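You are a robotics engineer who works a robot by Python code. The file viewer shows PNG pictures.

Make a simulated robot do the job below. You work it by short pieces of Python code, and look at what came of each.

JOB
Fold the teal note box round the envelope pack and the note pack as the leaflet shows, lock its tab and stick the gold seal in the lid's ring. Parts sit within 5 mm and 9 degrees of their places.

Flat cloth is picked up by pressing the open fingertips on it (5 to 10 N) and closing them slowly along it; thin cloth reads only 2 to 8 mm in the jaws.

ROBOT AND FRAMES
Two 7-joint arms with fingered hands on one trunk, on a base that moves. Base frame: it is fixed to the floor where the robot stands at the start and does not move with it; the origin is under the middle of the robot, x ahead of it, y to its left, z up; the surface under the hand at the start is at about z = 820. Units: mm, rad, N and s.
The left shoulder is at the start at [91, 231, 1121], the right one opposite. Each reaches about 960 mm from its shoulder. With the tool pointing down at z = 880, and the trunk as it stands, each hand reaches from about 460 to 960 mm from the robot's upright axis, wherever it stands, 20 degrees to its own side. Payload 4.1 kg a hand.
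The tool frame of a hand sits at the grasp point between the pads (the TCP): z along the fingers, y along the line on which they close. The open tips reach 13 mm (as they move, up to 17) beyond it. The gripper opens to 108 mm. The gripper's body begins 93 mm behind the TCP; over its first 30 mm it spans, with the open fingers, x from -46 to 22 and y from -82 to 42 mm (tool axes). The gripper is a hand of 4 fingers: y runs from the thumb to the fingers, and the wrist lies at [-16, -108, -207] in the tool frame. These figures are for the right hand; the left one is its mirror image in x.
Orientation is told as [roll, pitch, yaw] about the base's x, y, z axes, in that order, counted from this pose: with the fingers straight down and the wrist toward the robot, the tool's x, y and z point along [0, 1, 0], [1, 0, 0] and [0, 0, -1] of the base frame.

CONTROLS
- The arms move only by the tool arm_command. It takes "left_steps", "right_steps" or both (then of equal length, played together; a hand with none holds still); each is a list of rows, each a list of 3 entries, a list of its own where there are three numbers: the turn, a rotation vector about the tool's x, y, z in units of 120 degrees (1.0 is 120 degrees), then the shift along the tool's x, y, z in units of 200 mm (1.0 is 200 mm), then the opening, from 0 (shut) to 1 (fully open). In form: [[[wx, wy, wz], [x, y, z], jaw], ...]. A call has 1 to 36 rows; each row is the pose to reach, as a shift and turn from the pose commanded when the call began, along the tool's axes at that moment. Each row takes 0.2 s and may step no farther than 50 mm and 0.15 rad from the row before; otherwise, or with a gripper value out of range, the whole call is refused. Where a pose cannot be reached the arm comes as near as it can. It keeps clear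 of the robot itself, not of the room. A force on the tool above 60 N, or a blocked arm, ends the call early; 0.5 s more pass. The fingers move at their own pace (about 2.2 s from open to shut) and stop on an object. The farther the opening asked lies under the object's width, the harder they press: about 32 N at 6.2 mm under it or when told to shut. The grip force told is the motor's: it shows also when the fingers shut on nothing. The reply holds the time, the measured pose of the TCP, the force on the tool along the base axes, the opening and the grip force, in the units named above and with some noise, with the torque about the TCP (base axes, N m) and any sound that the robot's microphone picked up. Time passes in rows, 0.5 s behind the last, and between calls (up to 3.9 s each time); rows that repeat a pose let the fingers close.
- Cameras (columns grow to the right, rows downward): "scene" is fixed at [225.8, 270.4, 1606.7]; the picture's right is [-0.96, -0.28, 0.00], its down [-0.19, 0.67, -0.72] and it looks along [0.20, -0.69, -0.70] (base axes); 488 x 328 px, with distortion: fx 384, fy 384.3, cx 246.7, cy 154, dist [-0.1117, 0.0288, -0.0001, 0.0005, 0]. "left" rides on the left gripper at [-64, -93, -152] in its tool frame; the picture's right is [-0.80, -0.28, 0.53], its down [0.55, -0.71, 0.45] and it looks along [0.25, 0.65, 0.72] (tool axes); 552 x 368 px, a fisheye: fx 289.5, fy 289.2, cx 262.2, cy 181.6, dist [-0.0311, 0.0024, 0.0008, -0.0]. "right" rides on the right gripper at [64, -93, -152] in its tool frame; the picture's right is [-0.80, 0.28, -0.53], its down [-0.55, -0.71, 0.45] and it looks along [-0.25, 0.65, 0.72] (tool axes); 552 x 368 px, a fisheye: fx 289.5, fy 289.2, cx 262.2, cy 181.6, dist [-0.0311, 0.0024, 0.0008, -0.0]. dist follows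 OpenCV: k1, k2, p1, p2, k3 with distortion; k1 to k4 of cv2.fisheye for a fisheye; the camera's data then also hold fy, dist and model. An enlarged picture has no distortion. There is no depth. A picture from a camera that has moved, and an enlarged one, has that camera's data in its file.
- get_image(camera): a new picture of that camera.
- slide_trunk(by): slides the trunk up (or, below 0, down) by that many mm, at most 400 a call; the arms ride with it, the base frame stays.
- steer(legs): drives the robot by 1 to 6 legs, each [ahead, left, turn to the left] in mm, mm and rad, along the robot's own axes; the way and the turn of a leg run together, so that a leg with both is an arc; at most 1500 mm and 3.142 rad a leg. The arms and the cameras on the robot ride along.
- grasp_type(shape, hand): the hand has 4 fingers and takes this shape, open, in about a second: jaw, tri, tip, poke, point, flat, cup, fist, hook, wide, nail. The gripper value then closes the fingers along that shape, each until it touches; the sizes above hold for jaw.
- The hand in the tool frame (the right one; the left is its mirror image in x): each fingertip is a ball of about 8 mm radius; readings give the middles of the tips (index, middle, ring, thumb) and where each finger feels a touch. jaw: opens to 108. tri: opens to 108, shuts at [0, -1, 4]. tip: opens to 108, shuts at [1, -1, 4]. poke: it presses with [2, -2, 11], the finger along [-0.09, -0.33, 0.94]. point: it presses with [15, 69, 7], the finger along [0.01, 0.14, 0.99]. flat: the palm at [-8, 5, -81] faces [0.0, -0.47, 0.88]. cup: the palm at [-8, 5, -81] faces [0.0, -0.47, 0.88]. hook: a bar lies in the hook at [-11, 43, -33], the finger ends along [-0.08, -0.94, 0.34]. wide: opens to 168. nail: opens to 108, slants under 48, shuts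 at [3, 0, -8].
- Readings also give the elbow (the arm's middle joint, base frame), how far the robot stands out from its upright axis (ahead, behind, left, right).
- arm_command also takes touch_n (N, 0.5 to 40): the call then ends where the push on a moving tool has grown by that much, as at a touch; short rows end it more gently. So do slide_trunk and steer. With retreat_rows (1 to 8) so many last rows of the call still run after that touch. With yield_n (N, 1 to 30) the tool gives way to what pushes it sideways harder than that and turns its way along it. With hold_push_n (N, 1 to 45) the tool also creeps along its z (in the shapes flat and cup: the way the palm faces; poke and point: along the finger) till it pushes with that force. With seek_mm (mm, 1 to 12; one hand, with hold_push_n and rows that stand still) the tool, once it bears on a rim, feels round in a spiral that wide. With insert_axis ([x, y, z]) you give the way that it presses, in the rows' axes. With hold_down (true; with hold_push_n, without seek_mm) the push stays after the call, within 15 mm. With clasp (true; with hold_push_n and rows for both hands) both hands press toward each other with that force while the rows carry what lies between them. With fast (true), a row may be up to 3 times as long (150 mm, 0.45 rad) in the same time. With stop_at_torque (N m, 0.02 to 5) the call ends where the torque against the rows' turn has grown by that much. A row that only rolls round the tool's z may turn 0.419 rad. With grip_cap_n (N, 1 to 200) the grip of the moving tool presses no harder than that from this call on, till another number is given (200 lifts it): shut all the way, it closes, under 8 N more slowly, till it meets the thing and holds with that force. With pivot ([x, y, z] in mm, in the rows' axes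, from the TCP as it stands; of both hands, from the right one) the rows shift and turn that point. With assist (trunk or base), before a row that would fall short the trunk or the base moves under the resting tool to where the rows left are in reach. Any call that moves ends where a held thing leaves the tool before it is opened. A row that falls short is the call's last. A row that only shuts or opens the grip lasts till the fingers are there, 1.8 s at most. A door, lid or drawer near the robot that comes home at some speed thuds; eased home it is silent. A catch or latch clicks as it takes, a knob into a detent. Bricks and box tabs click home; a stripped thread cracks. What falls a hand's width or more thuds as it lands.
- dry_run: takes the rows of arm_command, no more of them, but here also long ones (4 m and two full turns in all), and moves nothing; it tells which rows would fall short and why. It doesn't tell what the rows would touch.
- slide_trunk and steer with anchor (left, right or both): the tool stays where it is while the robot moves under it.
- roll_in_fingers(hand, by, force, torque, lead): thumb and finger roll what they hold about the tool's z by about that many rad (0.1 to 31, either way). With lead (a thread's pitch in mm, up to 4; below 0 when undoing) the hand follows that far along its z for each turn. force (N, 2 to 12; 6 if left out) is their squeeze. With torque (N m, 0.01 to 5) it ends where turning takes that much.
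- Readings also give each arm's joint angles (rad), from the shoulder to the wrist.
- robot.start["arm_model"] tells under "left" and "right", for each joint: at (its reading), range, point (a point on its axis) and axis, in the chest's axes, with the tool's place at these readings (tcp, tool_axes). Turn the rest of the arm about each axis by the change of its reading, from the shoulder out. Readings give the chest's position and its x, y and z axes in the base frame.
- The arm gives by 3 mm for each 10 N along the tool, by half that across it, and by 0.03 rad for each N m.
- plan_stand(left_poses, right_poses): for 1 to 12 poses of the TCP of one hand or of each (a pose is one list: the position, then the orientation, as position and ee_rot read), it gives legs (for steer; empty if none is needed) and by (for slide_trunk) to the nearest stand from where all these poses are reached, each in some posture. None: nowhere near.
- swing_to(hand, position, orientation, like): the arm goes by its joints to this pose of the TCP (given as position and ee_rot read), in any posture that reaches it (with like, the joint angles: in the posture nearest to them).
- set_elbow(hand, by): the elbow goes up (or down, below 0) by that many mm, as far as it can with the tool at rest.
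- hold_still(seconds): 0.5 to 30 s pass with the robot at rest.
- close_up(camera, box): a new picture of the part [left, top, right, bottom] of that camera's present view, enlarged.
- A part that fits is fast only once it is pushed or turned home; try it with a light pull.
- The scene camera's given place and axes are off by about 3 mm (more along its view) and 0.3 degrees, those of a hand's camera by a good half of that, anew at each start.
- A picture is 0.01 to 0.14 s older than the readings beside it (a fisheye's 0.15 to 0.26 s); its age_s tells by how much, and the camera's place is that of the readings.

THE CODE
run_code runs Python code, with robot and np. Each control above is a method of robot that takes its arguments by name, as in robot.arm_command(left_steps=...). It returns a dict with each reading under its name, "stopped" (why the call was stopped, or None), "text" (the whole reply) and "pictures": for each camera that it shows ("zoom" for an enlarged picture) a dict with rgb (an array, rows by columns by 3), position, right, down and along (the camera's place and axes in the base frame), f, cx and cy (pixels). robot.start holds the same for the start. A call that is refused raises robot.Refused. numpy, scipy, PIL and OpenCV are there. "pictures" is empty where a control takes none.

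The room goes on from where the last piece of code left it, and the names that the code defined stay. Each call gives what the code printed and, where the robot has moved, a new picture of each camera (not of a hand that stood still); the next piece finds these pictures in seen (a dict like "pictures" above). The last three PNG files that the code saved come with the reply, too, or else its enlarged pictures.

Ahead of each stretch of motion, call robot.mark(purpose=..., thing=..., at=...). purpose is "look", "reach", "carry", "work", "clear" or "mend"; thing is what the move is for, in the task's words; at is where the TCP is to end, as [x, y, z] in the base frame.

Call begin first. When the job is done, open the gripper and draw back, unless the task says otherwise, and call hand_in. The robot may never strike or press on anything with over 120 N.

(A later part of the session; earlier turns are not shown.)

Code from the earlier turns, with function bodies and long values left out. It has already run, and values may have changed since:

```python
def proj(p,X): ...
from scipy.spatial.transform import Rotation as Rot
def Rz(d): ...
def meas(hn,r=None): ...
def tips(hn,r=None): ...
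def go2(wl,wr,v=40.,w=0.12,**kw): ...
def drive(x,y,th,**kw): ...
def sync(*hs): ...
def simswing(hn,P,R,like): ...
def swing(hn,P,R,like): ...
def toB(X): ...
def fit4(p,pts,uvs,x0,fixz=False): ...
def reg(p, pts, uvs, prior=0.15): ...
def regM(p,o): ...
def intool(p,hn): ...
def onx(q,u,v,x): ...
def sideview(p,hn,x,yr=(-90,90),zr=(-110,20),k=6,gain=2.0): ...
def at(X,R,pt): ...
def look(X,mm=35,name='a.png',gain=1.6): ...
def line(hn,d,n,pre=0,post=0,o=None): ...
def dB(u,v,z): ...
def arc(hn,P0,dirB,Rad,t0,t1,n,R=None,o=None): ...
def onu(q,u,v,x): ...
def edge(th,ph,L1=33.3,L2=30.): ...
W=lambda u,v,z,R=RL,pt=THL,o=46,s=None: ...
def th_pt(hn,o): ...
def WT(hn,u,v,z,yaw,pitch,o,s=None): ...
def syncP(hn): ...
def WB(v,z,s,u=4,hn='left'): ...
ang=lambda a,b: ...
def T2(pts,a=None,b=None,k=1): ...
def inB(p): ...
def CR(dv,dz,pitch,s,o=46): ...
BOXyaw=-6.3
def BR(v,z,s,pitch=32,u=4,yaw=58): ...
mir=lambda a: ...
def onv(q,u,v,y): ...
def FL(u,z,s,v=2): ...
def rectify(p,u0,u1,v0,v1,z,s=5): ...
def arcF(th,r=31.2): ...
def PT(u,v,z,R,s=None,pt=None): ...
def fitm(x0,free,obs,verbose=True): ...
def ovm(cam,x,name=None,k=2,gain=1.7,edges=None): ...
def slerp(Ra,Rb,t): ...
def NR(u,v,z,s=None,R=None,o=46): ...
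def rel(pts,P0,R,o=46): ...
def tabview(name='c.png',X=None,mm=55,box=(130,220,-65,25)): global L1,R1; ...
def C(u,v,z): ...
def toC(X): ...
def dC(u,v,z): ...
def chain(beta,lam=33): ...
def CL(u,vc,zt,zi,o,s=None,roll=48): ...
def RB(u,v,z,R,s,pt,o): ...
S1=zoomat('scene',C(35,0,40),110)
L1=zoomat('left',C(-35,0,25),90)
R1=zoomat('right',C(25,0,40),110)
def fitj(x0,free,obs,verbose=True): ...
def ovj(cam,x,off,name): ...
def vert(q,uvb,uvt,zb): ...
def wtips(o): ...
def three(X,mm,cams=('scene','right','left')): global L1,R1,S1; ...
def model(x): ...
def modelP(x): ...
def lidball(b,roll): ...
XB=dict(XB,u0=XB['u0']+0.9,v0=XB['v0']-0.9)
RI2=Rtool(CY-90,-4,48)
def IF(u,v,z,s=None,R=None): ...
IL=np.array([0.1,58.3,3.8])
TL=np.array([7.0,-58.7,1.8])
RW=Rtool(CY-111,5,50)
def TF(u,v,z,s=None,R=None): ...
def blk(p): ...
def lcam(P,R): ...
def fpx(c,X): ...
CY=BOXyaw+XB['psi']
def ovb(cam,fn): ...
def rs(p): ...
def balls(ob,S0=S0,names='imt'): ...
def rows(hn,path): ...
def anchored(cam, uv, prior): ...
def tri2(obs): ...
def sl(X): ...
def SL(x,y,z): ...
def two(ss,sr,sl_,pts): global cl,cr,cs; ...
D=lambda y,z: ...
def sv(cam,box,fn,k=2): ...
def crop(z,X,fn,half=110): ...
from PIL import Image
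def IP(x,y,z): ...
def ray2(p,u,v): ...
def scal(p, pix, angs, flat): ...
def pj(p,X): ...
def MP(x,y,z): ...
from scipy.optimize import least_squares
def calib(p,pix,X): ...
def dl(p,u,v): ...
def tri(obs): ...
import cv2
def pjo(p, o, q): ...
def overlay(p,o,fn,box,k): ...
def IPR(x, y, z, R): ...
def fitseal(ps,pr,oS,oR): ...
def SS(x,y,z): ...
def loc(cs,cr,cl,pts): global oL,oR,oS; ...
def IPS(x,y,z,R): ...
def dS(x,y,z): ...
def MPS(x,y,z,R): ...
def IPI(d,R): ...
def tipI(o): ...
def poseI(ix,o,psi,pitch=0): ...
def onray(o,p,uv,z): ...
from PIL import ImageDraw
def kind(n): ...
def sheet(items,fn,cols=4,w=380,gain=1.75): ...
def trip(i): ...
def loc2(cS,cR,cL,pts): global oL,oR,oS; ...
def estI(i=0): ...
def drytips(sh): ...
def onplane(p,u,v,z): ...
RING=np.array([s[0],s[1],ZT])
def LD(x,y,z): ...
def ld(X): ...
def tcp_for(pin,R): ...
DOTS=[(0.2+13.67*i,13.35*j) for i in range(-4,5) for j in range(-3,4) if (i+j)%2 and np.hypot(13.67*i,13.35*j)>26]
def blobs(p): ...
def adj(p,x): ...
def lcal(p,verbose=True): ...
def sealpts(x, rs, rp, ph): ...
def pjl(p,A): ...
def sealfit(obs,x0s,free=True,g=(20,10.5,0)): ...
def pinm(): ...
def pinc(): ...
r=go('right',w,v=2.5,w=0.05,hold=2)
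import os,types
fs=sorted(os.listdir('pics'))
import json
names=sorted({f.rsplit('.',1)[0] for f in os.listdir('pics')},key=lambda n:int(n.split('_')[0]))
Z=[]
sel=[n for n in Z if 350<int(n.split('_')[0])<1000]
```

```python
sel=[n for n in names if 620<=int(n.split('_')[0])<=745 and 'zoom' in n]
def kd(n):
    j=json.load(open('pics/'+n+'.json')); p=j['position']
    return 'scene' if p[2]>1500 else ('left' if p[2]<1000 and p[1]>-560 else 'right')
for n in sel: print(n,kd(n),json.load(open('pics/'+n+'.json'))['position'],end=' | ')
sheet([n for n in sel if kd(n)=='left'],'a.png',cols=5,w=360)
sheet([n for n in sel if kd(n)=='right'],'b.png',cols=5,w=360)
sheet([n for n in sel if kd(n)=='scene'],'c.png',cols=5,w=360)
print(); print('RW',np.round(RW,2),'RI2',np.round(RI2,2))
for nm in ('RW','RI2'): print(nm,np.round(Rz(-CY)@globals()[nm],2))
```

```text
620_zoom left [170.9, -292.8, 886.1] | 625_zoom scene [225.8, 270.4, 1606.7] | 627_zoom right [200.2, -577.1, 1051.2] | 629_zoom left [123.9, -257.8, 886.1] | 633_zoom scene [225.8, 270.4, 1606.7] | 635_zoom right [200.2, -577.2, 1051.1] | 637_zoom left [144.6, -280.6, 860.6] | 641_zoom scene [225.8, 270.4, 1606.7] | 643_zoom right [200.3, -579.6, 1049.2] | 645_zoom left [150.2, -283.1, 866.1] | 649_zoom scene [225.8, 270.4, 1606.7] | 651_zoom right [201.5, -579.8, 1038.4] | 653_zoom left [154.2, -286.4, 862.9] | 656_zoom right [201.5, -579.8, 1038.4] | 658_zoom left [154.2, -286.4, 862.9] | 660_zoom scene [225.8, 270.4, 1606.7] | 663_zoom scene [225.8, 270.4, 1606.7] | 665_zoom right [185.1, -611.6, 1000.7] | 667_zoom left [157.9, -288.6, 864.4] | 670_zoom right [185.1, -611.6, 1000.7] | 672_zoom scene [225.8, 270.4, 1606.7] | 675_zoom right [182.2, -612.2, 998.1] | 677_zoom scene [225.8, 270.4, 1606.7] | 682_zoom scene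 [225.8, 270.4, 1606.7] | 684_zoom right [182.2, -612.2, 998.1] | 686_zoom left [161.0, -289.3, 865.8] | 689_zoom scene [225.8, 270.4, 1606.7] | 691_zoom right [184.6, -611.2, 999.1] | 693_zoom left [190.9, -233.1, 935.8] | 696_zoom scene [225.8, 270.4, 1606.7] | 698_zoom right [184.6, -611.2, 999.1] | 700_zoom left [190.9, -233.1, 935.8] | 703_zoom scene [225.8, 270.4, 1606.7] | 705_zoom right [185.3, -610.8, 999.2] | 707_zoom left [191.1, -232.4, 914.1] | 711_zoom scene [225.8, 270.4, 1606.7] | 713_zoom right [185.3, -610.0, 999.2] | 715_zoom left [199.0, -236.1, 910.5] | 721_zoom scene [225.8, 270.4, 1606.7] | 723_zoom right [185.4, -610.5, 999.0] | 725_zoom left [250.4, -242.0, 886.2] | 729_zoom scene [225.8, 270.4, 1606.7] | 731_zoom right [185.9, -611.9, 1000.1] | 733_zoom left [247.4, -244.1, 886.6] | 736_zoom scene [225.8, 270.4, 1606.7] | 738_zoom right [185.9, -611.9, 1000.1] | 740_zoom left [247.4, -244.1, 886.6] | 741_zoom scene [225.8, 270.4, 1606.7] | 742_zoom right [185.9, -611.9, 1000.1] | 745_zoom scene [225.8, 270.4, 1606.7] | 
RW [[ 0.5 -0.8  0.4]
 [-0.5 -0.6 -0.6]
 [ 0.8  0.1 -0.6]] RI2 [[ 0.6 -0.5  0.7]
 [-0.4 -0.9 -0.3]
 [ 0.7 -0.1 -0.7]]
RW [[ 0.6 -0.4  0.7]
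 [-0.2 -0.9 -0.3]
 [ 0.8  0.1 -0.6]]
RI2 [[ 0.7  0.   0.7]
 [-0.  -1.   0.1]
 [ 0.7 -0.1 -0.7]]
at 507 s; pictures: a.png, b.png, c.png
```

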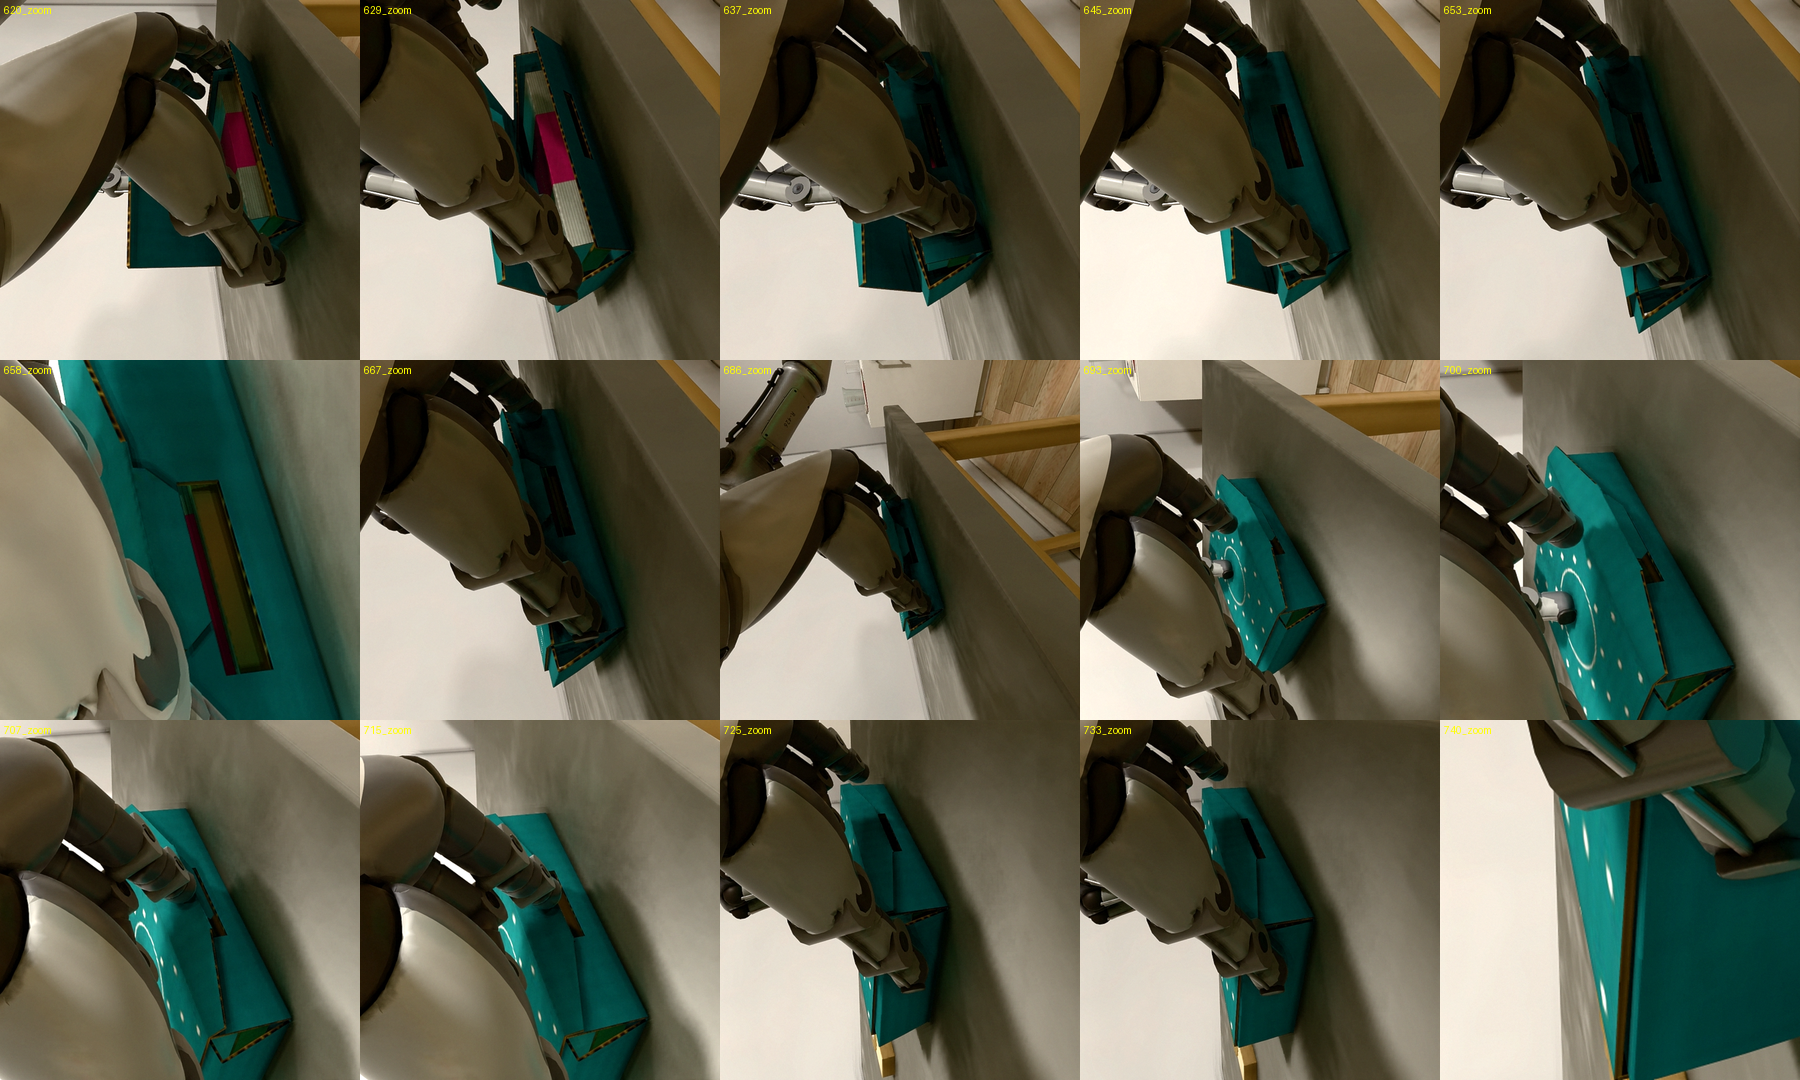

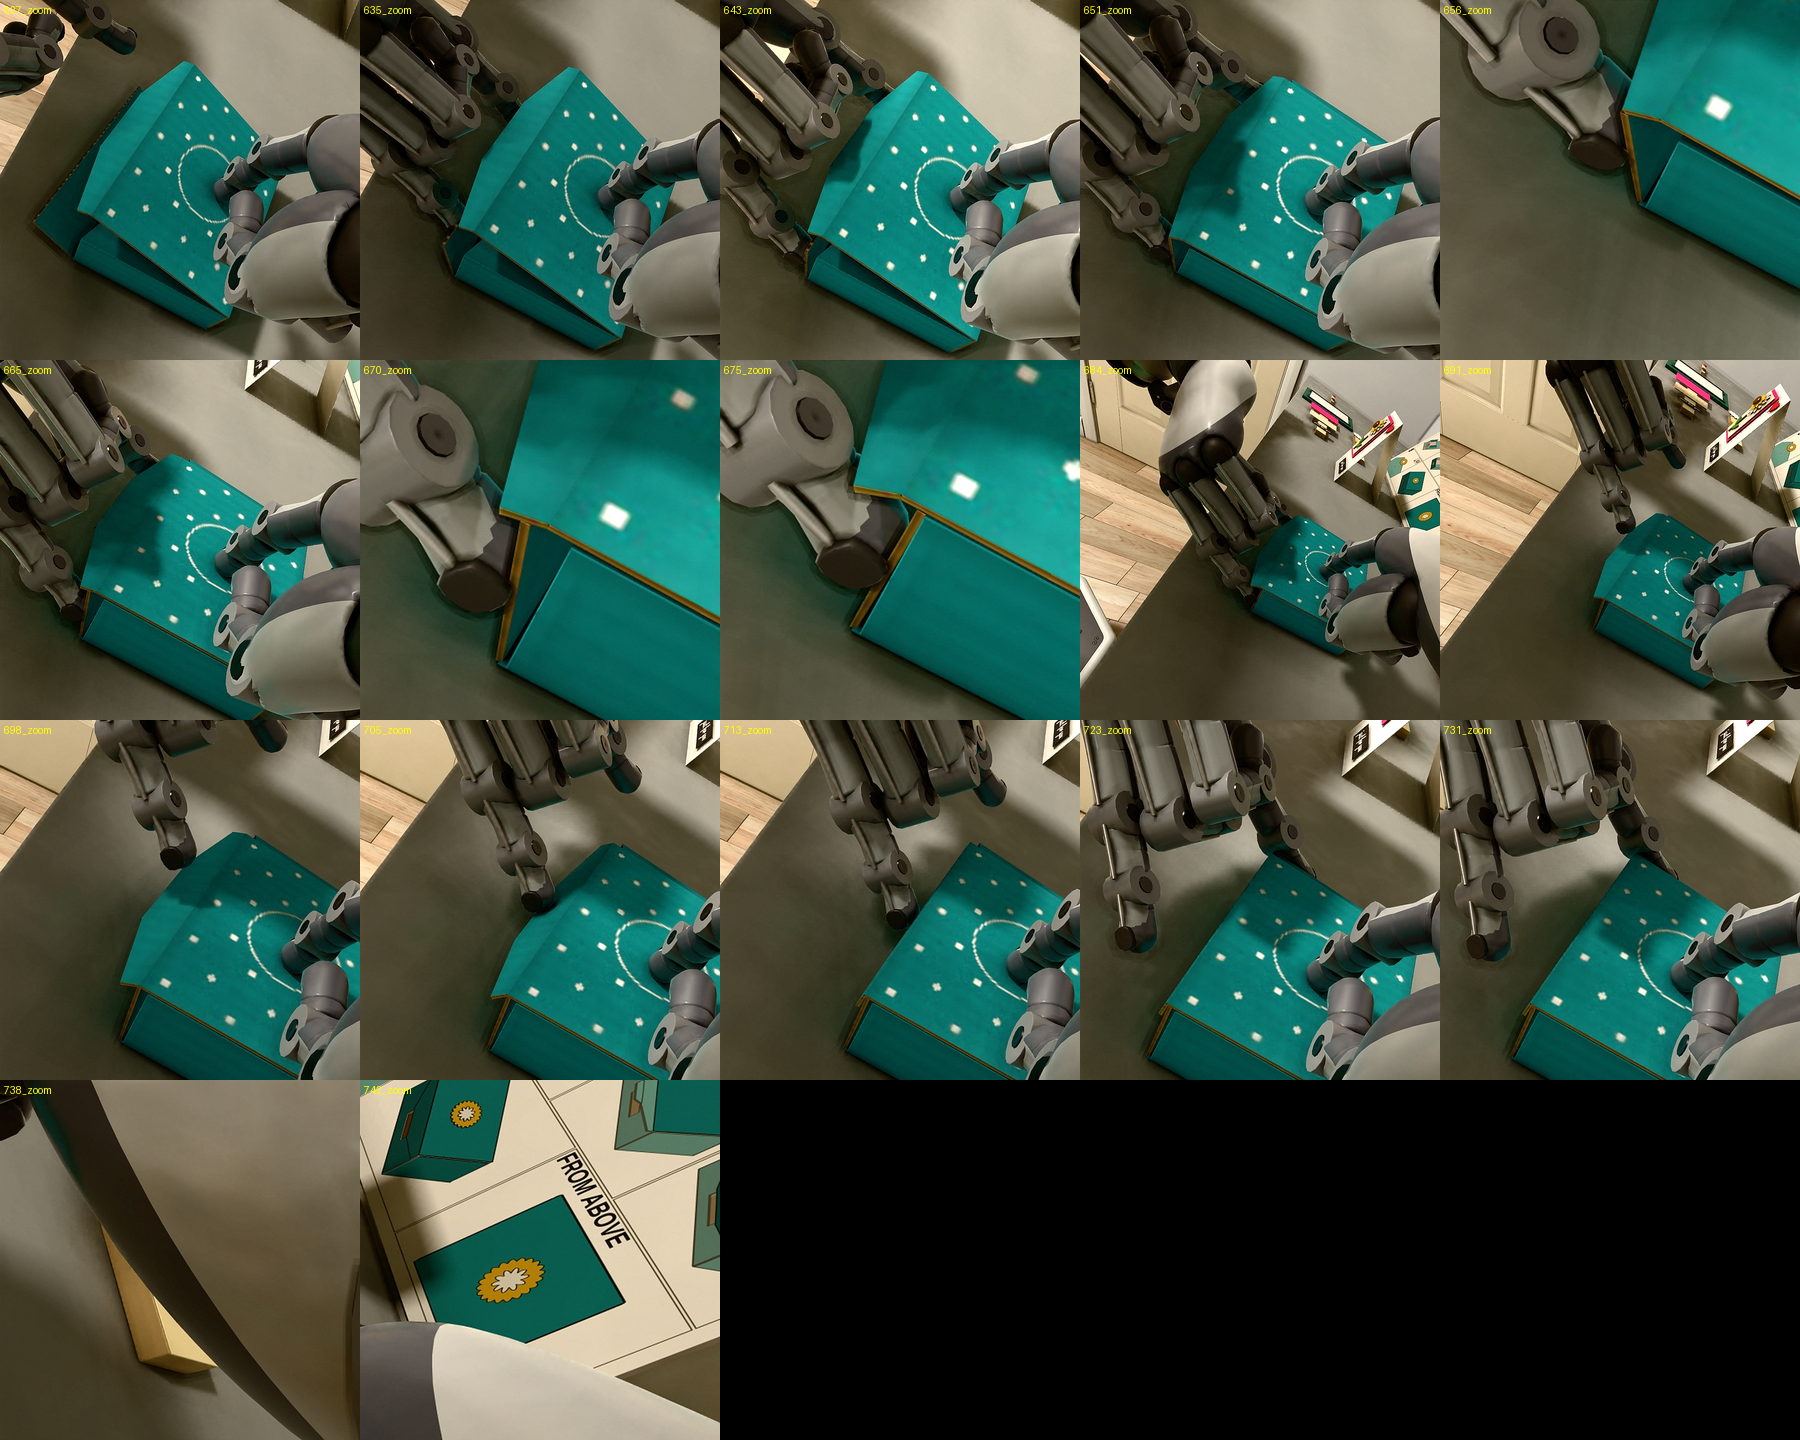

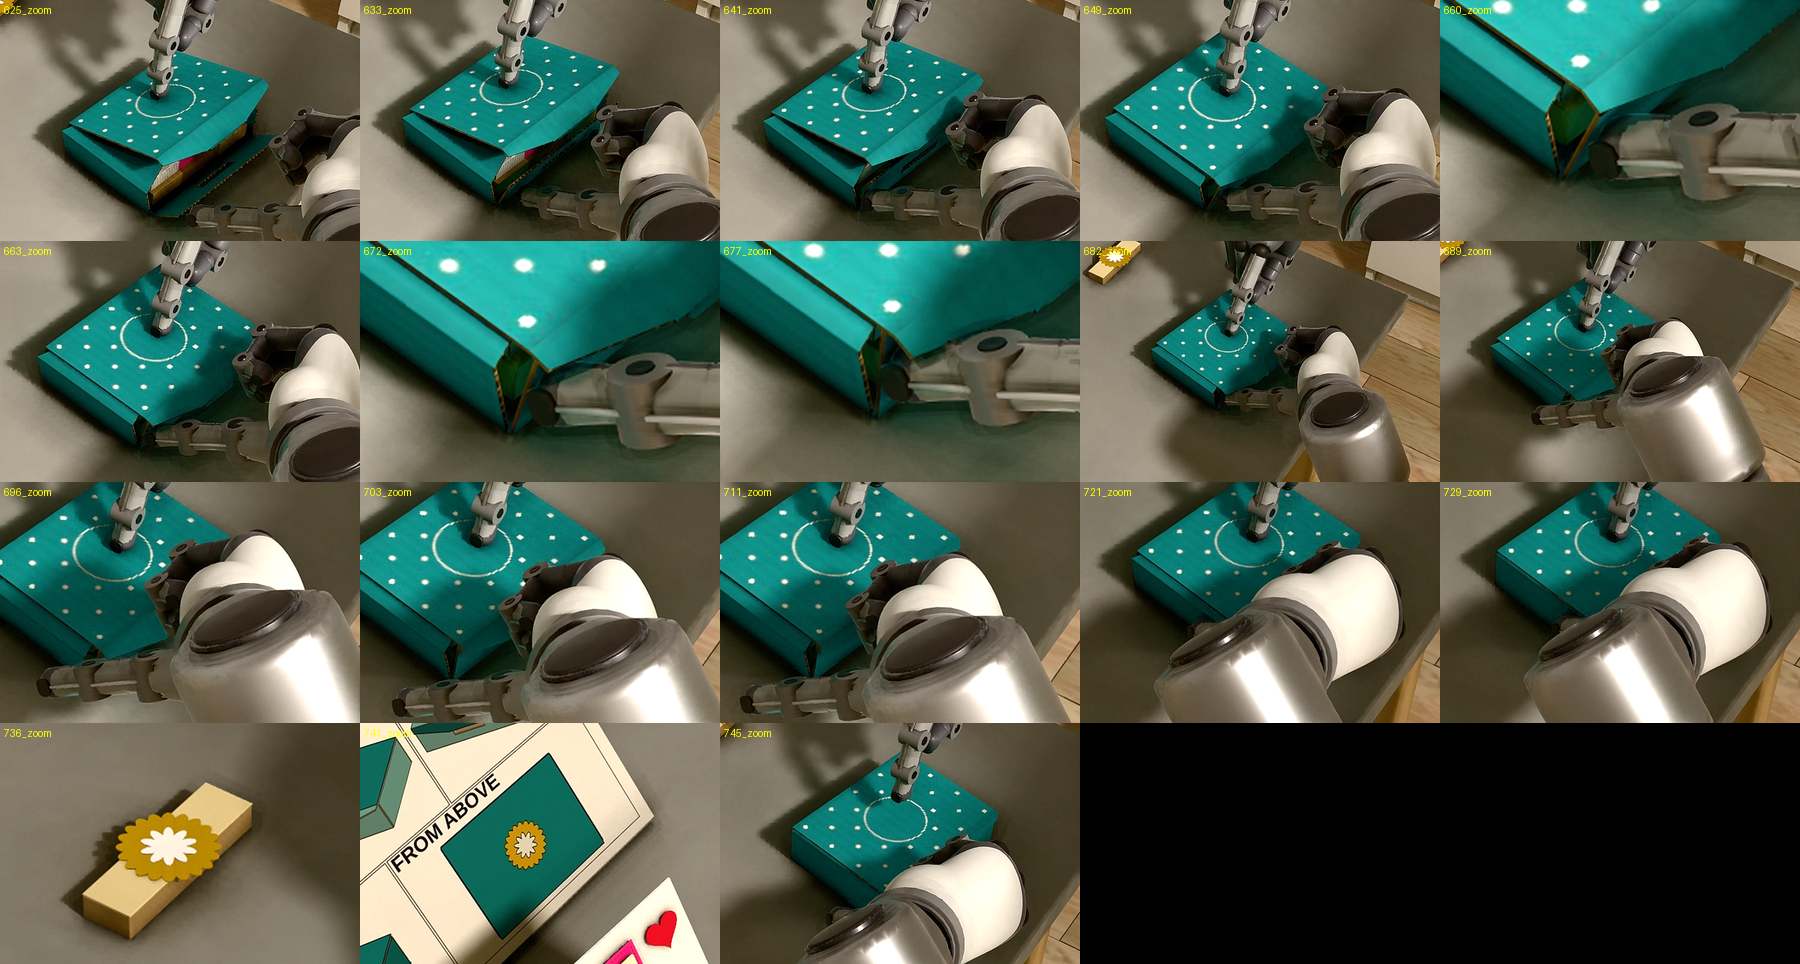

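```python
three(LD(0,-15,0),62)
xs=np.array([-0.5,0.2,0.1,0,0,0]); xl=np.r_[1.4,3.5,0,np.radians([0.1,0.1,0.2])]; xr=np.r_[2.2,1.2,0.6,np.radians([0.4,-0.3,0.1])]
Sc,Rc,Lc=adj(S1,xs),adj(R1,xr),adj(L1,xl)
def lidT(y):
    # y: dx,dy,dz,yaw,tilt about the back hinge (deg), roll
    Rl=Rot.from_euler('zxy',[y[3],-y[4],y[5]],degrees=True).as_matrix(); hp=np.array([0,46.8,0])
    return lambda X: (np.array(X,float)-hp)@Rl.T+hp+y[:3]
def lidfit(cams,y0,verbose=True,th=(30,12,7)):
    Xd=np.array([[x,y,0] for x,y in DOTS]); Bs=[blobs(p) for p in cams]; y=np.array(y0,float); z=np.r_[y,np.zeros(3*len(cams))]
    def camk(z,k): return adj(cams[k],np.r_[z[6+3*k:9+3*k],0,0,0])
    for t in th:
        M=[]
        for k,Bk in enumerate(Bs):
            U=pjl(camk(z,k),lidT(z[:6])(Xd)); d=np.linalg.norm(Bk[:,None]-U[None],axis=2); ok=d.min(1)<t; M.append((Bk[ok],d.argmin(1)[ok]))
        def f(z):
            X=lidT(z[:6])(Xd)
            return np.concatenate([(pjl(camk(z,k),X[j])-b).ravel() for k,(b,j) in enumerate(M) if len(j)]+[z[6:9]*5,z[9:]*1.0])
        s_=least_squares(f,z,loss='soft_l1',f_scale=2); z=s_.x
    if verbose: print('lid',np.round(z[:6],1),'offs',np.round(z[6:],1),'n',[len(j) for b,j in M],'rms',np.sqrt(np.mean(s_.fun**2)).round(2))
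    return z[:6],[camk(z,k) for k in range(len(cams))]
for t0 in (8,11,14): yl,(Sc2,Rc2)=lidfit([Sc,Rc],[0,0,0,0,t0,0])
```

```text
lid [-0.1  1.  -0.1 -0.  13.  -0.1] offs [ 0.   0.  -0.  -0.2 -0.2  0.4] n [24, 20] rms 1.03
lid [-0.1  1.  -0.1 -0.  13.  -0.1] offs [ 0.   0.  -0.  -0.2 -0.2  0.4] n [24, 20] rms 1.03
lid [-0.1  1.  -0.1 -0.  13.  -0.1] offs [ 0.   0.  -0.  -0.2 -0.2  0.4] n [24, 20] rms 1.03
at 507 s; pictures: a.png, b.png, c.png
```

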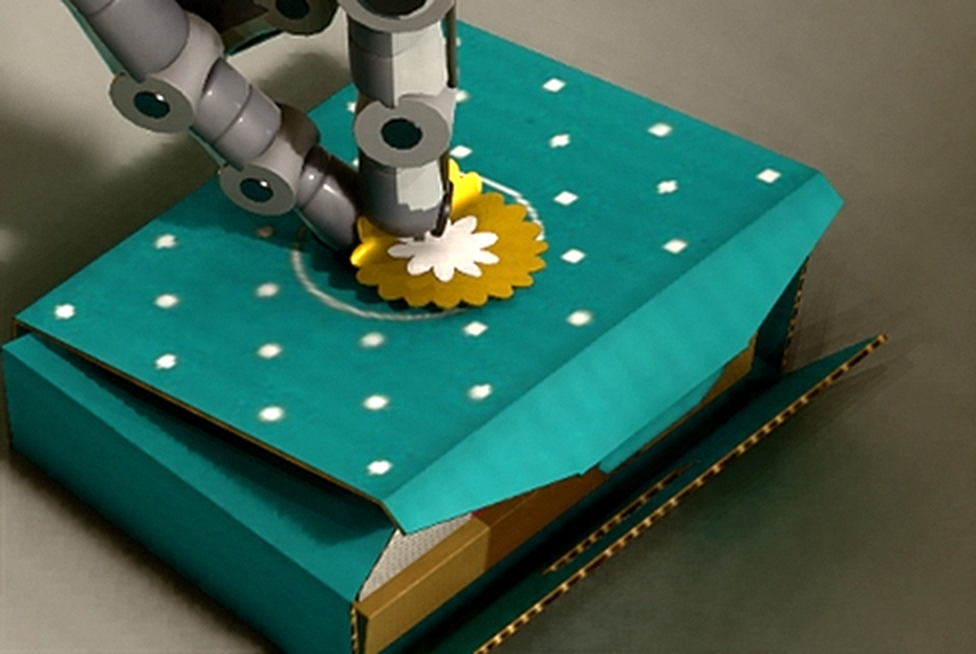

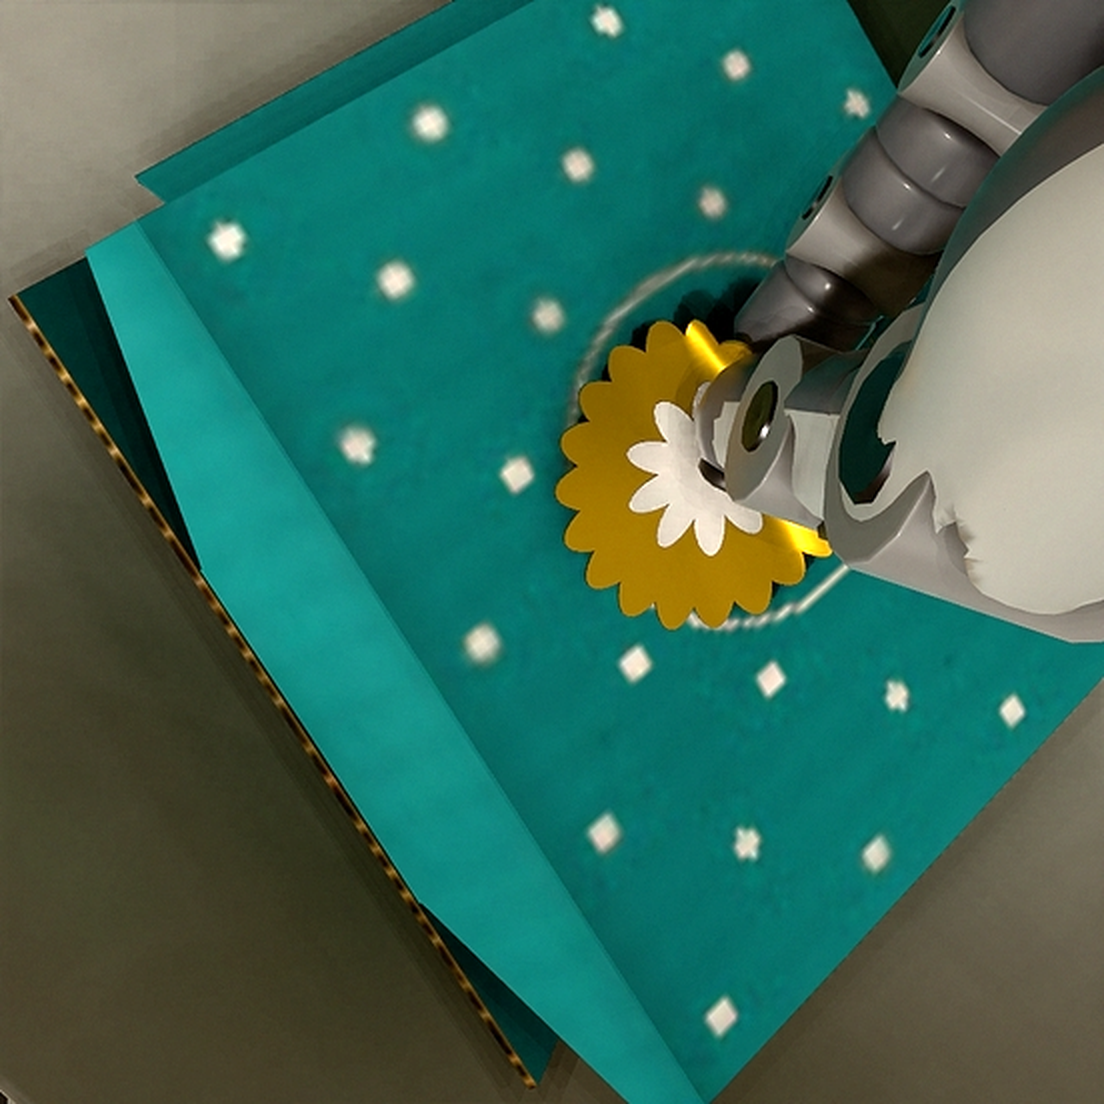

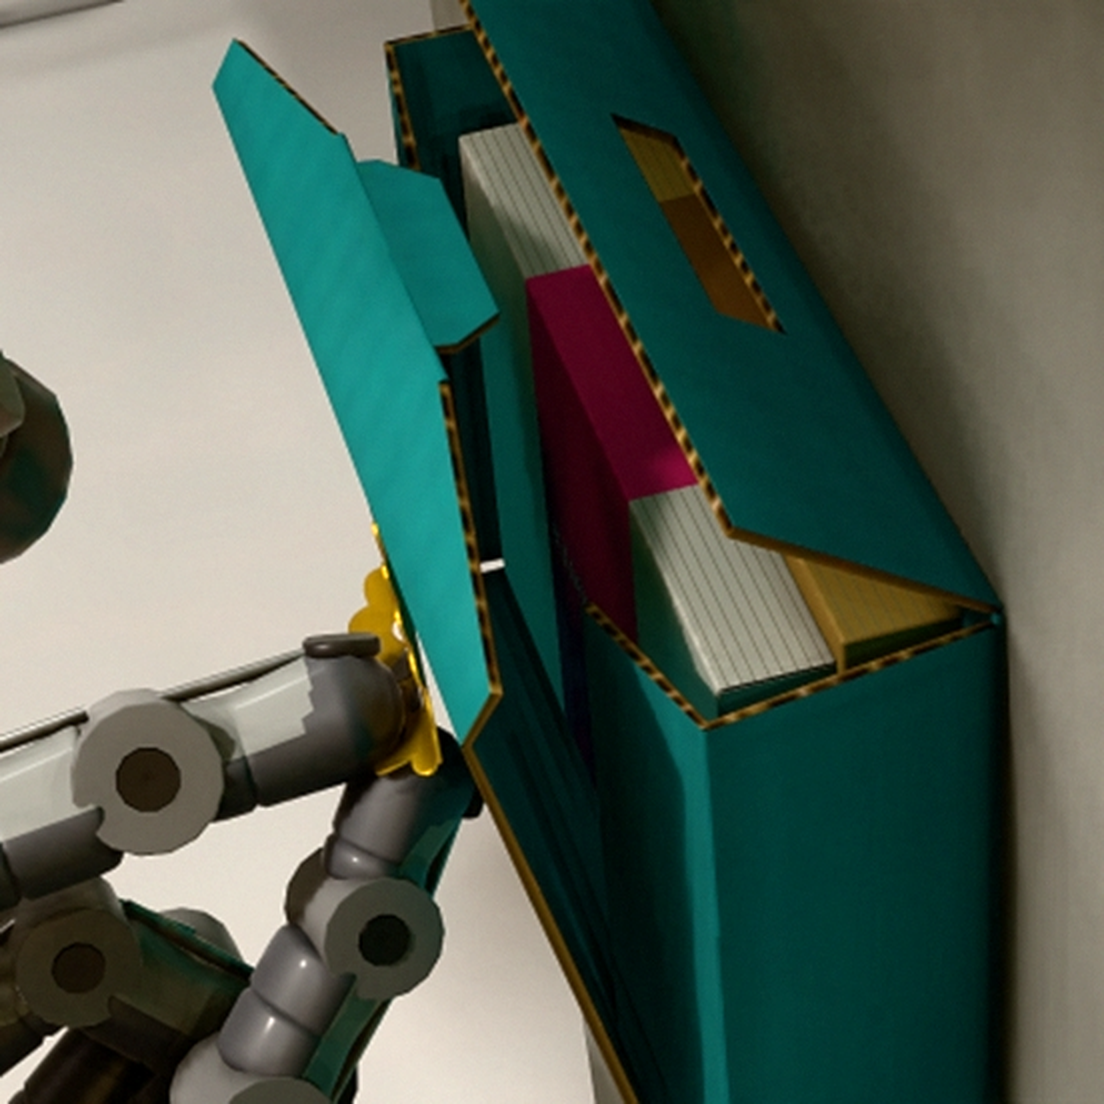

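```python
obs=[(Sc2,[(545,253),(543,232),(533,284),(512,297),(482,305),(446,307),(412,303),(381,293)],[(498,238),(498,254),(481,273),(445,281),(413,273),(401,255)],1),
(Rc2,[(658,321),(615,346),(583,387),(561,437),(555,491),(565,543),(590,587),(627,614),(672,629),(717,626),(762,613)],[(661,402),(627,453),(632,512),(664,546),(712,555)],1)]
res=sealfit(obs,[[0,-3,14,0,0,np.radians(s)] for s in (0,9,18,27)],free=False,g=(19.7,10.8,1))
def inlid(x,yl):
    Rl=Rot.from_euler('zxy',[yl[3],-yl[4],yl[5]],degrees=True).as_matrix(); hp=np.array([0,46.8,0])
    c=Rl.T@(x[:3]-yl[:3]-hp)+hp; Rm=Rl.T@sealpts(x,1,1,0)[2]; n=Rm[:,2]; tl=np.degrees(np.arccos(n[2])); az=np.degrees(np.arctan2(-n[1],-n[0]))
    ax=np.cross([0,0,1],n); Rt=Rot.from_rotvec(ax/max(1e-9,np.linalg.norm(ax))*np.radians(tl)).as_matrix(); M=Rt.T@Rm
    return np.round(c,1),round(tl,1),round(az),round((np.degrees(np.arctan2(M[1,0],M[0,0]))+18)%36-18,1)
for c,x,rm in res[:2]: print(round(c,1),round(rm,2),np.round(x[:3],1),'in lid: centre,tilt,az,spin',inlid(x,yl))
# box corner points
for nm,a,b,c_ in (('frontR',(886,336),(533,1087),None),('frontL',None,(10,297),(731,535)),('lidL',(384,501),(138,220),(465,745)),('lipL',(404,532),(87,249),(495,692)),('lipCL',(583,474),(202,570),(443,380)),('lidR',(820,170),None,(213,87)),('lipR',(843,201),None,(236,40))):
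    o=[ray2(p,*uv) for p,uv in ((Sc2,a),(Rc2,b),(Lc,c_)) if uv]; X,e=tri(o); print(nm,np.round(ld(X),1),round(e,1))
for nm,uv,x in (('tabL',(498,316),13),('tab0L',(441,346),18),('tabR',(441,180),-13),('slotTL',(716,311),19.8),('slotBL',(783,331),19.8),('slotTR',(612,115),-19.8),('slotBR',(677,137),-19.8),('baseFL',(1001,610),62.2),('wallLF',(706,724),62.2)):
    o,d=ray2(Lc,*uv); o2=ld(o); d2=ld(o+d)-o2; print(nm,np.round(o2+d2*(x-o2[0])/d2[0],1))
print(ld(C(0,0,0)),ld(C(-45,62,0)))
P,R=meas('right'); T=tips('right'); print([np.round(ld(t),1) for t in T])
```

```text
150.0 2.64 [ 0.1 -3.9 14.4] in lid: centre,tilt,az,spin (array([ 0.3, -6.9,  2.5]), np.float64(7.7), 48, np.float64(-8.9))
150.0 2.64 [ 0.1 -3.9 14.4] in lid: centre,tilt,az,spin (array([ 0.3, -6.9,  2.5]), np.float64(7.7), 48, np.float64(-8.9))
frontR [-63.  -63.2 -10.5] 0.3
frontL [ 62.1 -62.9  -7.1] 0.1
lidL [ 61.4 -43.4  20.6] 0.4
lipL [ 61.6 -49.4  17.2] 0.2
lipCL [ 23.7 -58.5  11.7] 0.5
lidR [-61.5 -43.1  20.9] 0.2
lipR [-61.4 -49.3  17.1] 0.3
tabL [ 13.  -56.1   3. ]
tab0L [ 18.  -57.8  10.4]
tabR [-13.  -56.3   2.6]
slotTL [ 19.8 -55.5 -18.9]
slotBL [ 19.8 -50.7 -26.1]
slotTR [-19.8 -54.9 -19.3]
slotBR [-19.8 -49.8 -26.7]
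baseFL [ 62.2 -44.9 -34. ]
wallLF [ 62.2 -38.9  -3.6]
[ -4.3   1.  -36.3] [ 57.7 -44.  -36.3]
[array([ 4.3, 13.3, 16.6]), array([ 4.4, 38.4, 78. ]), array([-11.8,  47.3,  86. ]), array([-1.4,  3.7, 22.7])]
at 507 s; pictures: none, as the robot has not moved
```

```python
Mc=np.array([[-0.80,-0.28,0.53],[0.55,-0.71,0.45],[0.25,0.65,0.72]]).T; U_,_,V_=np.linalg.svd(Mc); Mc=U_@V_
LP=[]
for n in names:
    if n.endswith('_left'):
        j=json.load(open('pics/'+n+'.json')); i=int(n.split('_')[0])
        if i>=615:
            Rc_=np.array([j['right'],j['down'],j['along']]).T; R_=Rc_@Mc.T; P_=np.array(j['position'])-R_@np.array([-64,-93,-152.]); LP.append((i,n,P_,R_))
prev=None
for i,n,P_,R_ in LP:
    if prev is None or np.linalg.norm(P_-prev)>1.0:
        print(n,'TCP',np.round(ld(P_),1),'I',np.round(ld(P_+R_@IL),1),'T',np.round(ld(P_+R_@TL),1),'z',np.round(ld(RING+R_[:,2]),2),'y',np.round(ld(RING+R_[:,1]),2)); prev=P_
print(LP[-1][1],np.round(LP[-1][2],1),meas('left')[0])
```

```text
619_left TCP [ -0.3 -52.7 -18.9] I [-58.4 -46.6 -18.1] T [ 58.8 -49.9 -18.2] z [ 0.   0.7 -0.7] y [-1.   0.1  0.1]
628_left TCP [  -3.1 -110.5    5.7] I [ -61.4 -107.7    8.5] T [  55.7 -104.8    5.6] z [-0.1  0.8 -0.6] y [-1.  -0.   0.1]
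636_left TCP [ -3.9 -76.8 -22.1] I [-62.1 -71.3 -21.2] T [ 55.1 -73.7 -20.2] z [ 0.   0.8 -0.6] y [-1.   0.   0.1]
644_left TCP [ -3.6 -70.9 -16.5] I [-61.8 -65.5 -15.6] T [ 55.4 -67.7 -14.5] z [ 0.   0.8 -0.6] y [-1.   0.   0.1]
652_left TCP [ -4.3 -65.7 -19.6] I [-62.4 -60.2 -18.6] T [ 54.8 -62.5 -17.9] z [ 0.   0.8 -0.6] y [-1.   0.   0.1]
666_left TCP [ -3.6 -61.1 -18.5] I [-61.7 -55.4 -17.5] T [ 55.5 -58.1 -16.6] z [ 0.   0.8 -0.6] y [-1.   0.   0.1]
678_left TCP [ -2.3 -57.9 -17.4] I [-60.4 -52.1 -16.5] T [ 56.8 -55.1 -15.7] z [ 0.   0.8 -0.6] y [-1.   0.   0.1]
692_left TCP [ 62.5 -69.3  19.2] I [  4.5 -65.4  12.5] T [120.8 -64.3  27.4] z [ 0.1  0.7 -0.7] y [-1.   0.  -0.1]
706_left TCP [ 63.4 -69.2  -2.2] I [  5.5 -65.2  -8.8] T [121.8 -64.4   5.9] z [ 0.1  0.7 -0.7] y [-1.   0.  -0.1]
714_left TCP [ 63.2 -61.1  -5.9] I [  5.3 -57.5 -12.5] T [121.6 -55.9   2.2] z [ 0.1  0.7 -0.7] y [-1.   0.  -0.1]
724_left TCP [ 24.7 -58.2 -10.4] I [-30.8 -76.1  -7.8] T [ 77.6 -31.7 -11.3] z [-0.3  0.7 -0.6] y [-0.9 -0.3  0.1]
732_left TCP [ 21.7 -59.3 -10.4] I [-33.8 -77.2  -7.8] T [ 74.7 -33.1 -11.2] z [-0.3  0.7 -0.6] y [-0.9 -0.3  0.1]
748_left TCP [ 36.  -62.4  -6.2] I [-19.5 -80.3  -3.6] T [ 88.9 -36.   -7. ] z [-0.3  0.7 -0.6] y [-0.9 -0.3  0.1]
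760_left TCP [ 182.3 -140.9   58.9] I [ 124.3 -147.6   61.9] T [ 239.5 -125.9   59.6] z [-0.2  0.9 -0.5] y [-1.  -0.2  0.1]
792_left TCP [ 180.6 -142.    59. ] I [ 122.6 -148.7   62.1] T [ 237.8 -127.1   59.7] z [-0.2  0.9 -0.5] y [-1.  -0.2  0.1]
921_left TCP [ 180.  -140.9   58.1] I [ 122.1 -147.5   61.2] T [ 237.3 -126.    58.8] z [-0.2  0.9 -0.5] y [-1.  -0.2  0.1]
956_left TCP [ 179.7 -141.1   59.1] I [ 121.7 -147.8   62.2] T [ 237.  -126.3   59.8] z [-0.2  0.9 -0.5] y [-1.  -0.2  0.1]
972_left TCP [ 181.3 -142.8   59.3] I [ 123.4 -149.5   62.4] T [ 238.6 -128.    59.9] z [-0.2  0.9 -0.5] y [-1.  -0.2  0.1]
1052_left TCP [ 179.8 -139.5   58.7] I [ 121.8 -146.2   61.7] T [ 237.  -124.6   59.4] z [-0.2  0.9 -0.5] y [-1.  -0.2  0.1]
1087_left TCP [ 180.6 -141.7   57.2] I [ 122.7 -148.4   60.2] T [ 237.8 -126.7   57.8] z [-0.2  0.9 -0.5] y [-1.  -0.2  0.1]
1095_left TCP [ 181.1 -142.    59.4] I [ 123.1 -148.7   62.5] T [ 238.3 -127.2   60. ] z [-0.2  0.9 -0.5] y [-1.  -0.2  0.1]
1186_left TCP [ 181.4 -141.3   58.6] I [ 123.4 -147.9   61.6] T [ 238.7 -126.6   59.3] z [-0.2  0.9 -0.5] y [-1.  -0.2  0.1]
1268_left TCP [ 180.4 -140.4   59.2] I [ 122.5 -147.    62.3] T [ 237.7 -125.5   59.8] z [-0.2  0.9 -0.5] y [-1.  -0.2  0.1]
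1276_left TCP [ 180.4 -142.3   58.8] I [ 122.4 -148.9   61.7] T [ 237.6 -127.4   59.5] z [-0.2  0.9 -0.5] y [-1.  -0.2  0.1]
1397_left TCP [ 179.9 -141.1   59.3] I [ 122.  -147.7   62.4] T [ 237.1 -126.2   60. ] z [-0.2  0.9 -0.5] y [-1.  -0.2  0.1]
1607_left [ 280.8 -249.9  915.5] [ 281.  -249.7  915.1]
at 507 s; pictures: none, as the robot has not moved
```

```python
Ls=[(i,n) for i,n,_,_ in LP if i>=760]
print(len(Ls),[i for i,n in Ls][-14:])
def loadp(n):
    j=json.load(open('pics/'+n+'.json')); j['rgb']=np.array(Image.open('pics/'+n+'.png').convert('RGB')); return j
idx=np.linspace(0,len(Ls)-1,12).astype(int)
ims=[]
for k in idx:
    p=loadp(Ls[k][1]); u,v=proj(p,LD(35,-47,-12))[0]
    M=np.array([[8,0,-8*u+220],[0,8,-8*v+300]],float)
    im=cv2.warpAffine(p['rgb'],M,(440,560),flags=cv2.INTER_CUBIC); im=Image.fromarray(np.clip(im*3.0,0,255).astype(np.uint8)); ImageDraw.Draw(im).text((4,4),Ls[k][1],fill=(255,255,0)); ims.append(np.array(im))
Image.fromarray(np.vstack([np.hstack(ims[i*4:i*4+4]) for i in range(3)])).save('a.png')
```

```text
200 [1545, 1552, 1554, 1560, 1562, 1570, 1578, 1580, 1586, 1592, 1594, 1600, 1602, 1607]
at 507 s; pictures: a.png
```

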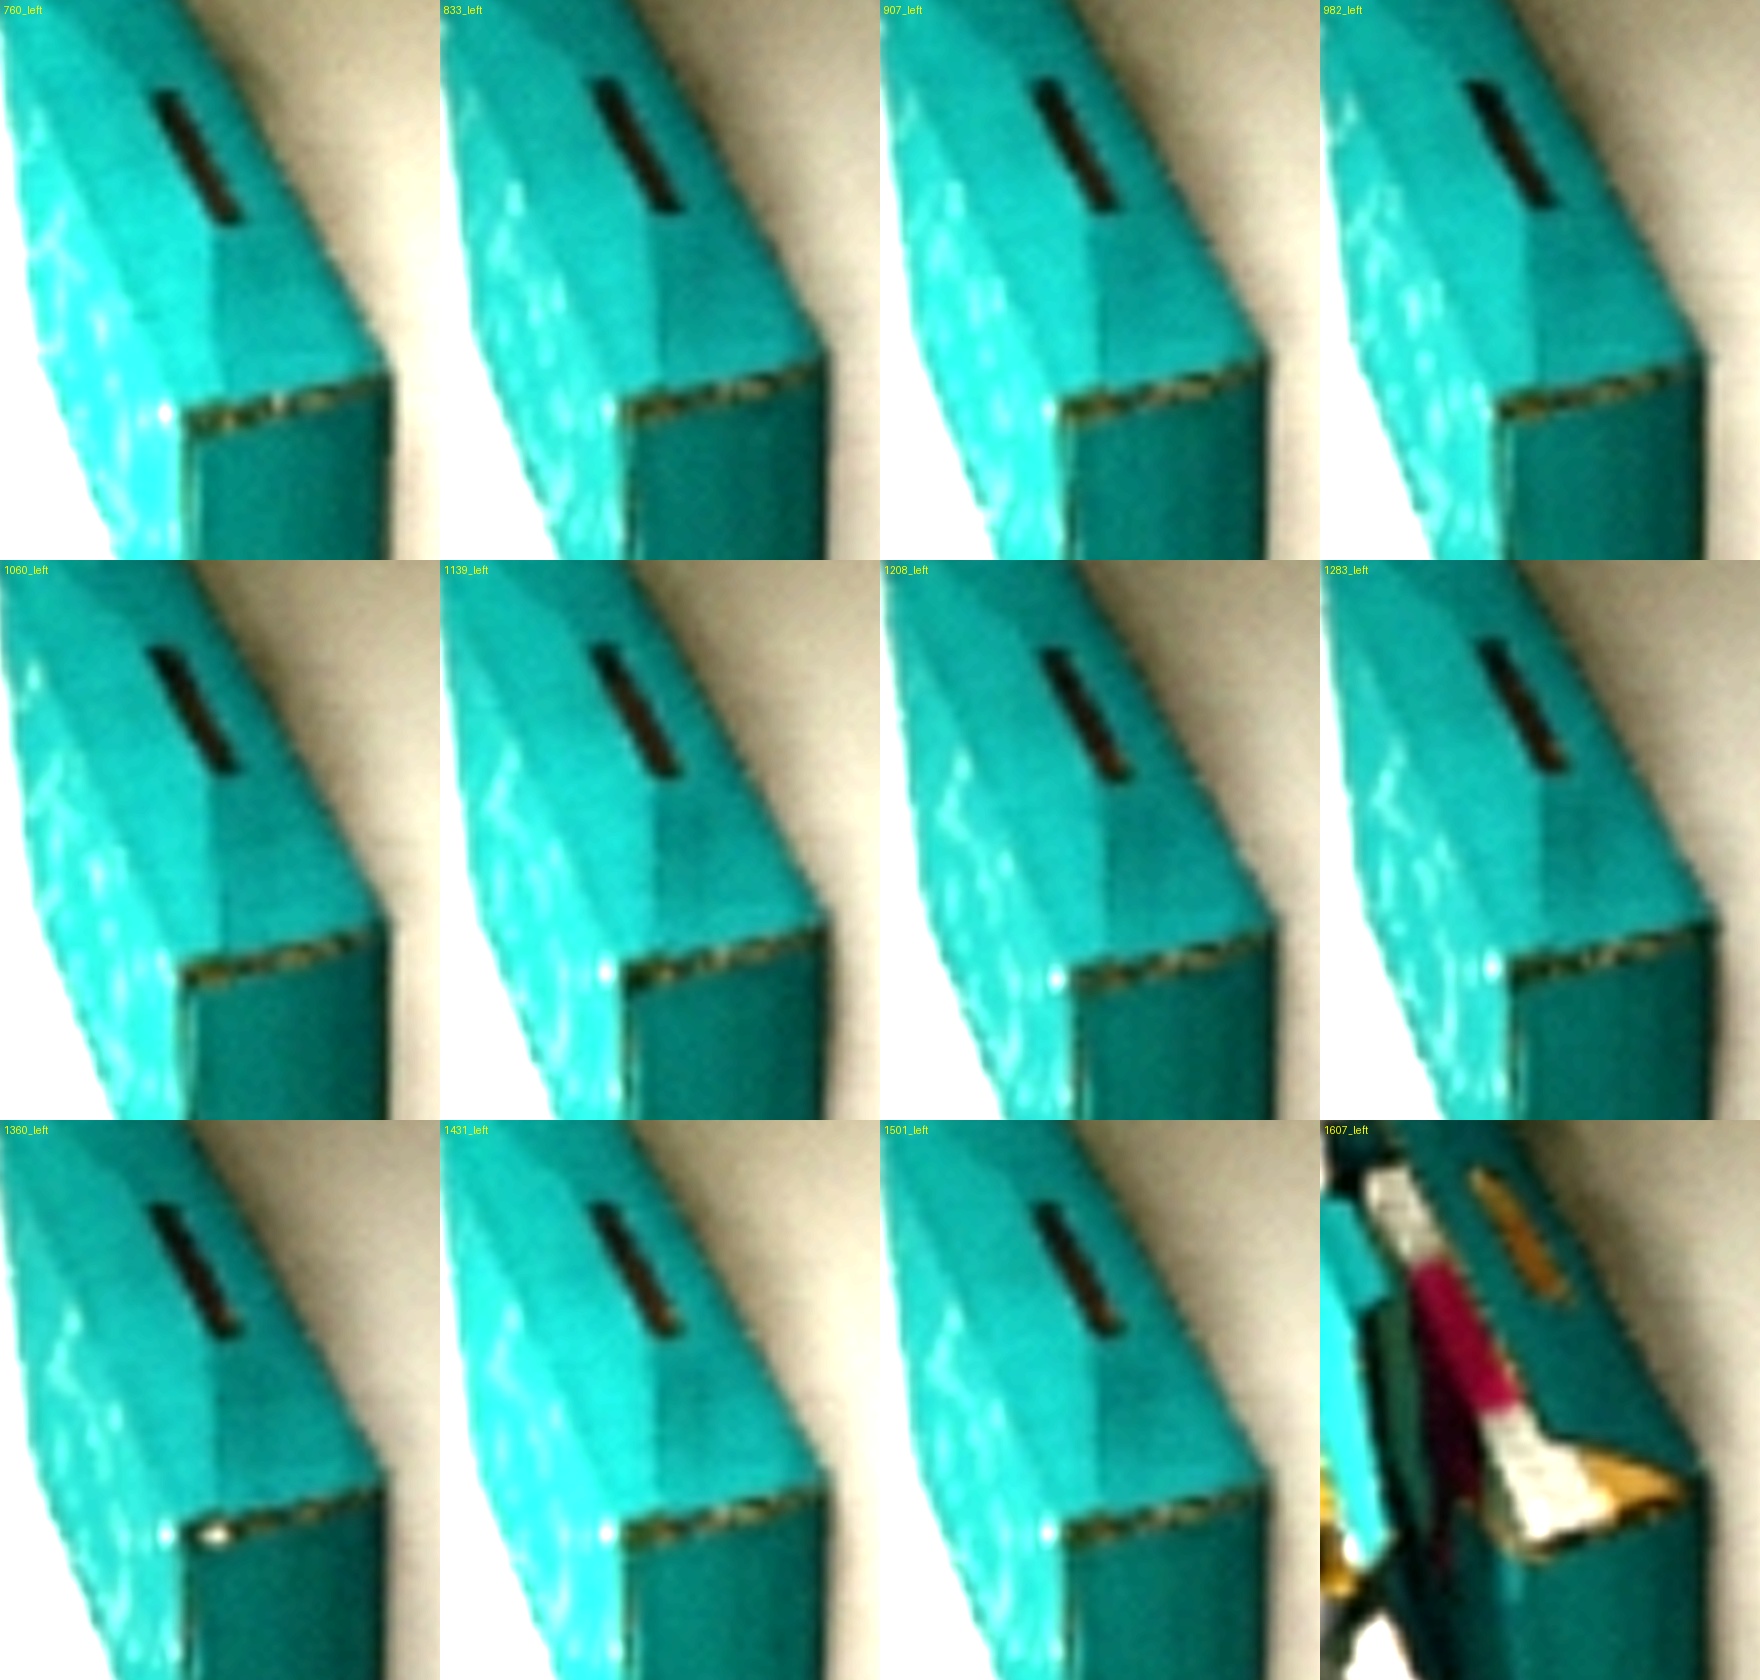

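```python
ims=[]
sel=[n for i,n in Ls if i>=1500][-16:-4]
for n in sel:
    p=loadp(n); u,v=proj(p,LD(35,-47,-12))[0]
    M=np.array([[8,0,-8*u+220],[0,8,-8*v+300]],float)
    im=cv2.warpAffine(p['rgb'],M,(440,560),flags=cv2.INTER_CUBIC); im=Image.fromarray(np.clip(im*2.0,0,255).astype(np.uint8)); ImageDraw.Draw(im).text((4,4),n,fill=(255,255,0)); ims.append(np.array(im))
Image.fromarray(np.vstack([np.hstack(ims[i*4:i*4+4]) for i in range(3)])).save('a.png')
print(names[-60:])
```

```text
['1551_zoom', '1552_left', '1553_zoom', '1554_left', '1554_scene', '1554_right', '1556_scene', '1557_zoom', '1558_right', '1559_zoom', '1560_left', '1561_zoom', '1562_left', '1562_right', '1562_scene', '1563_scene', '1564_zoom', '1565_zoom', '1566_scene', '1567_zoom', '1568_right', '1569_zoom', '1570_left', '1571_zoom', '1574_scene', '1575_zoom', '1576_right', '1577_zoom', '1578_left', '1579_zoom', '1580_left', '1580_scene', '1580_right', '1586_left', '1586_right', '1586_scene', '1588_scene', '1589_zoom', '1590_right', '1591_zoom', '1592_left', '1593_zoom', '1594_left', '1594_scene', '1594_right', '1596_scene', '1597_zoom', '1598_right', '1599_zoom', '1600_left', '1601_zoom', '1602_right', '1602_left', '1602_scene', '1603_scene', '1604_zoom', '1605_right', '1606_zoom', '1607_left', '1608_zoom']
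at 507 s; pictures: a.png
```

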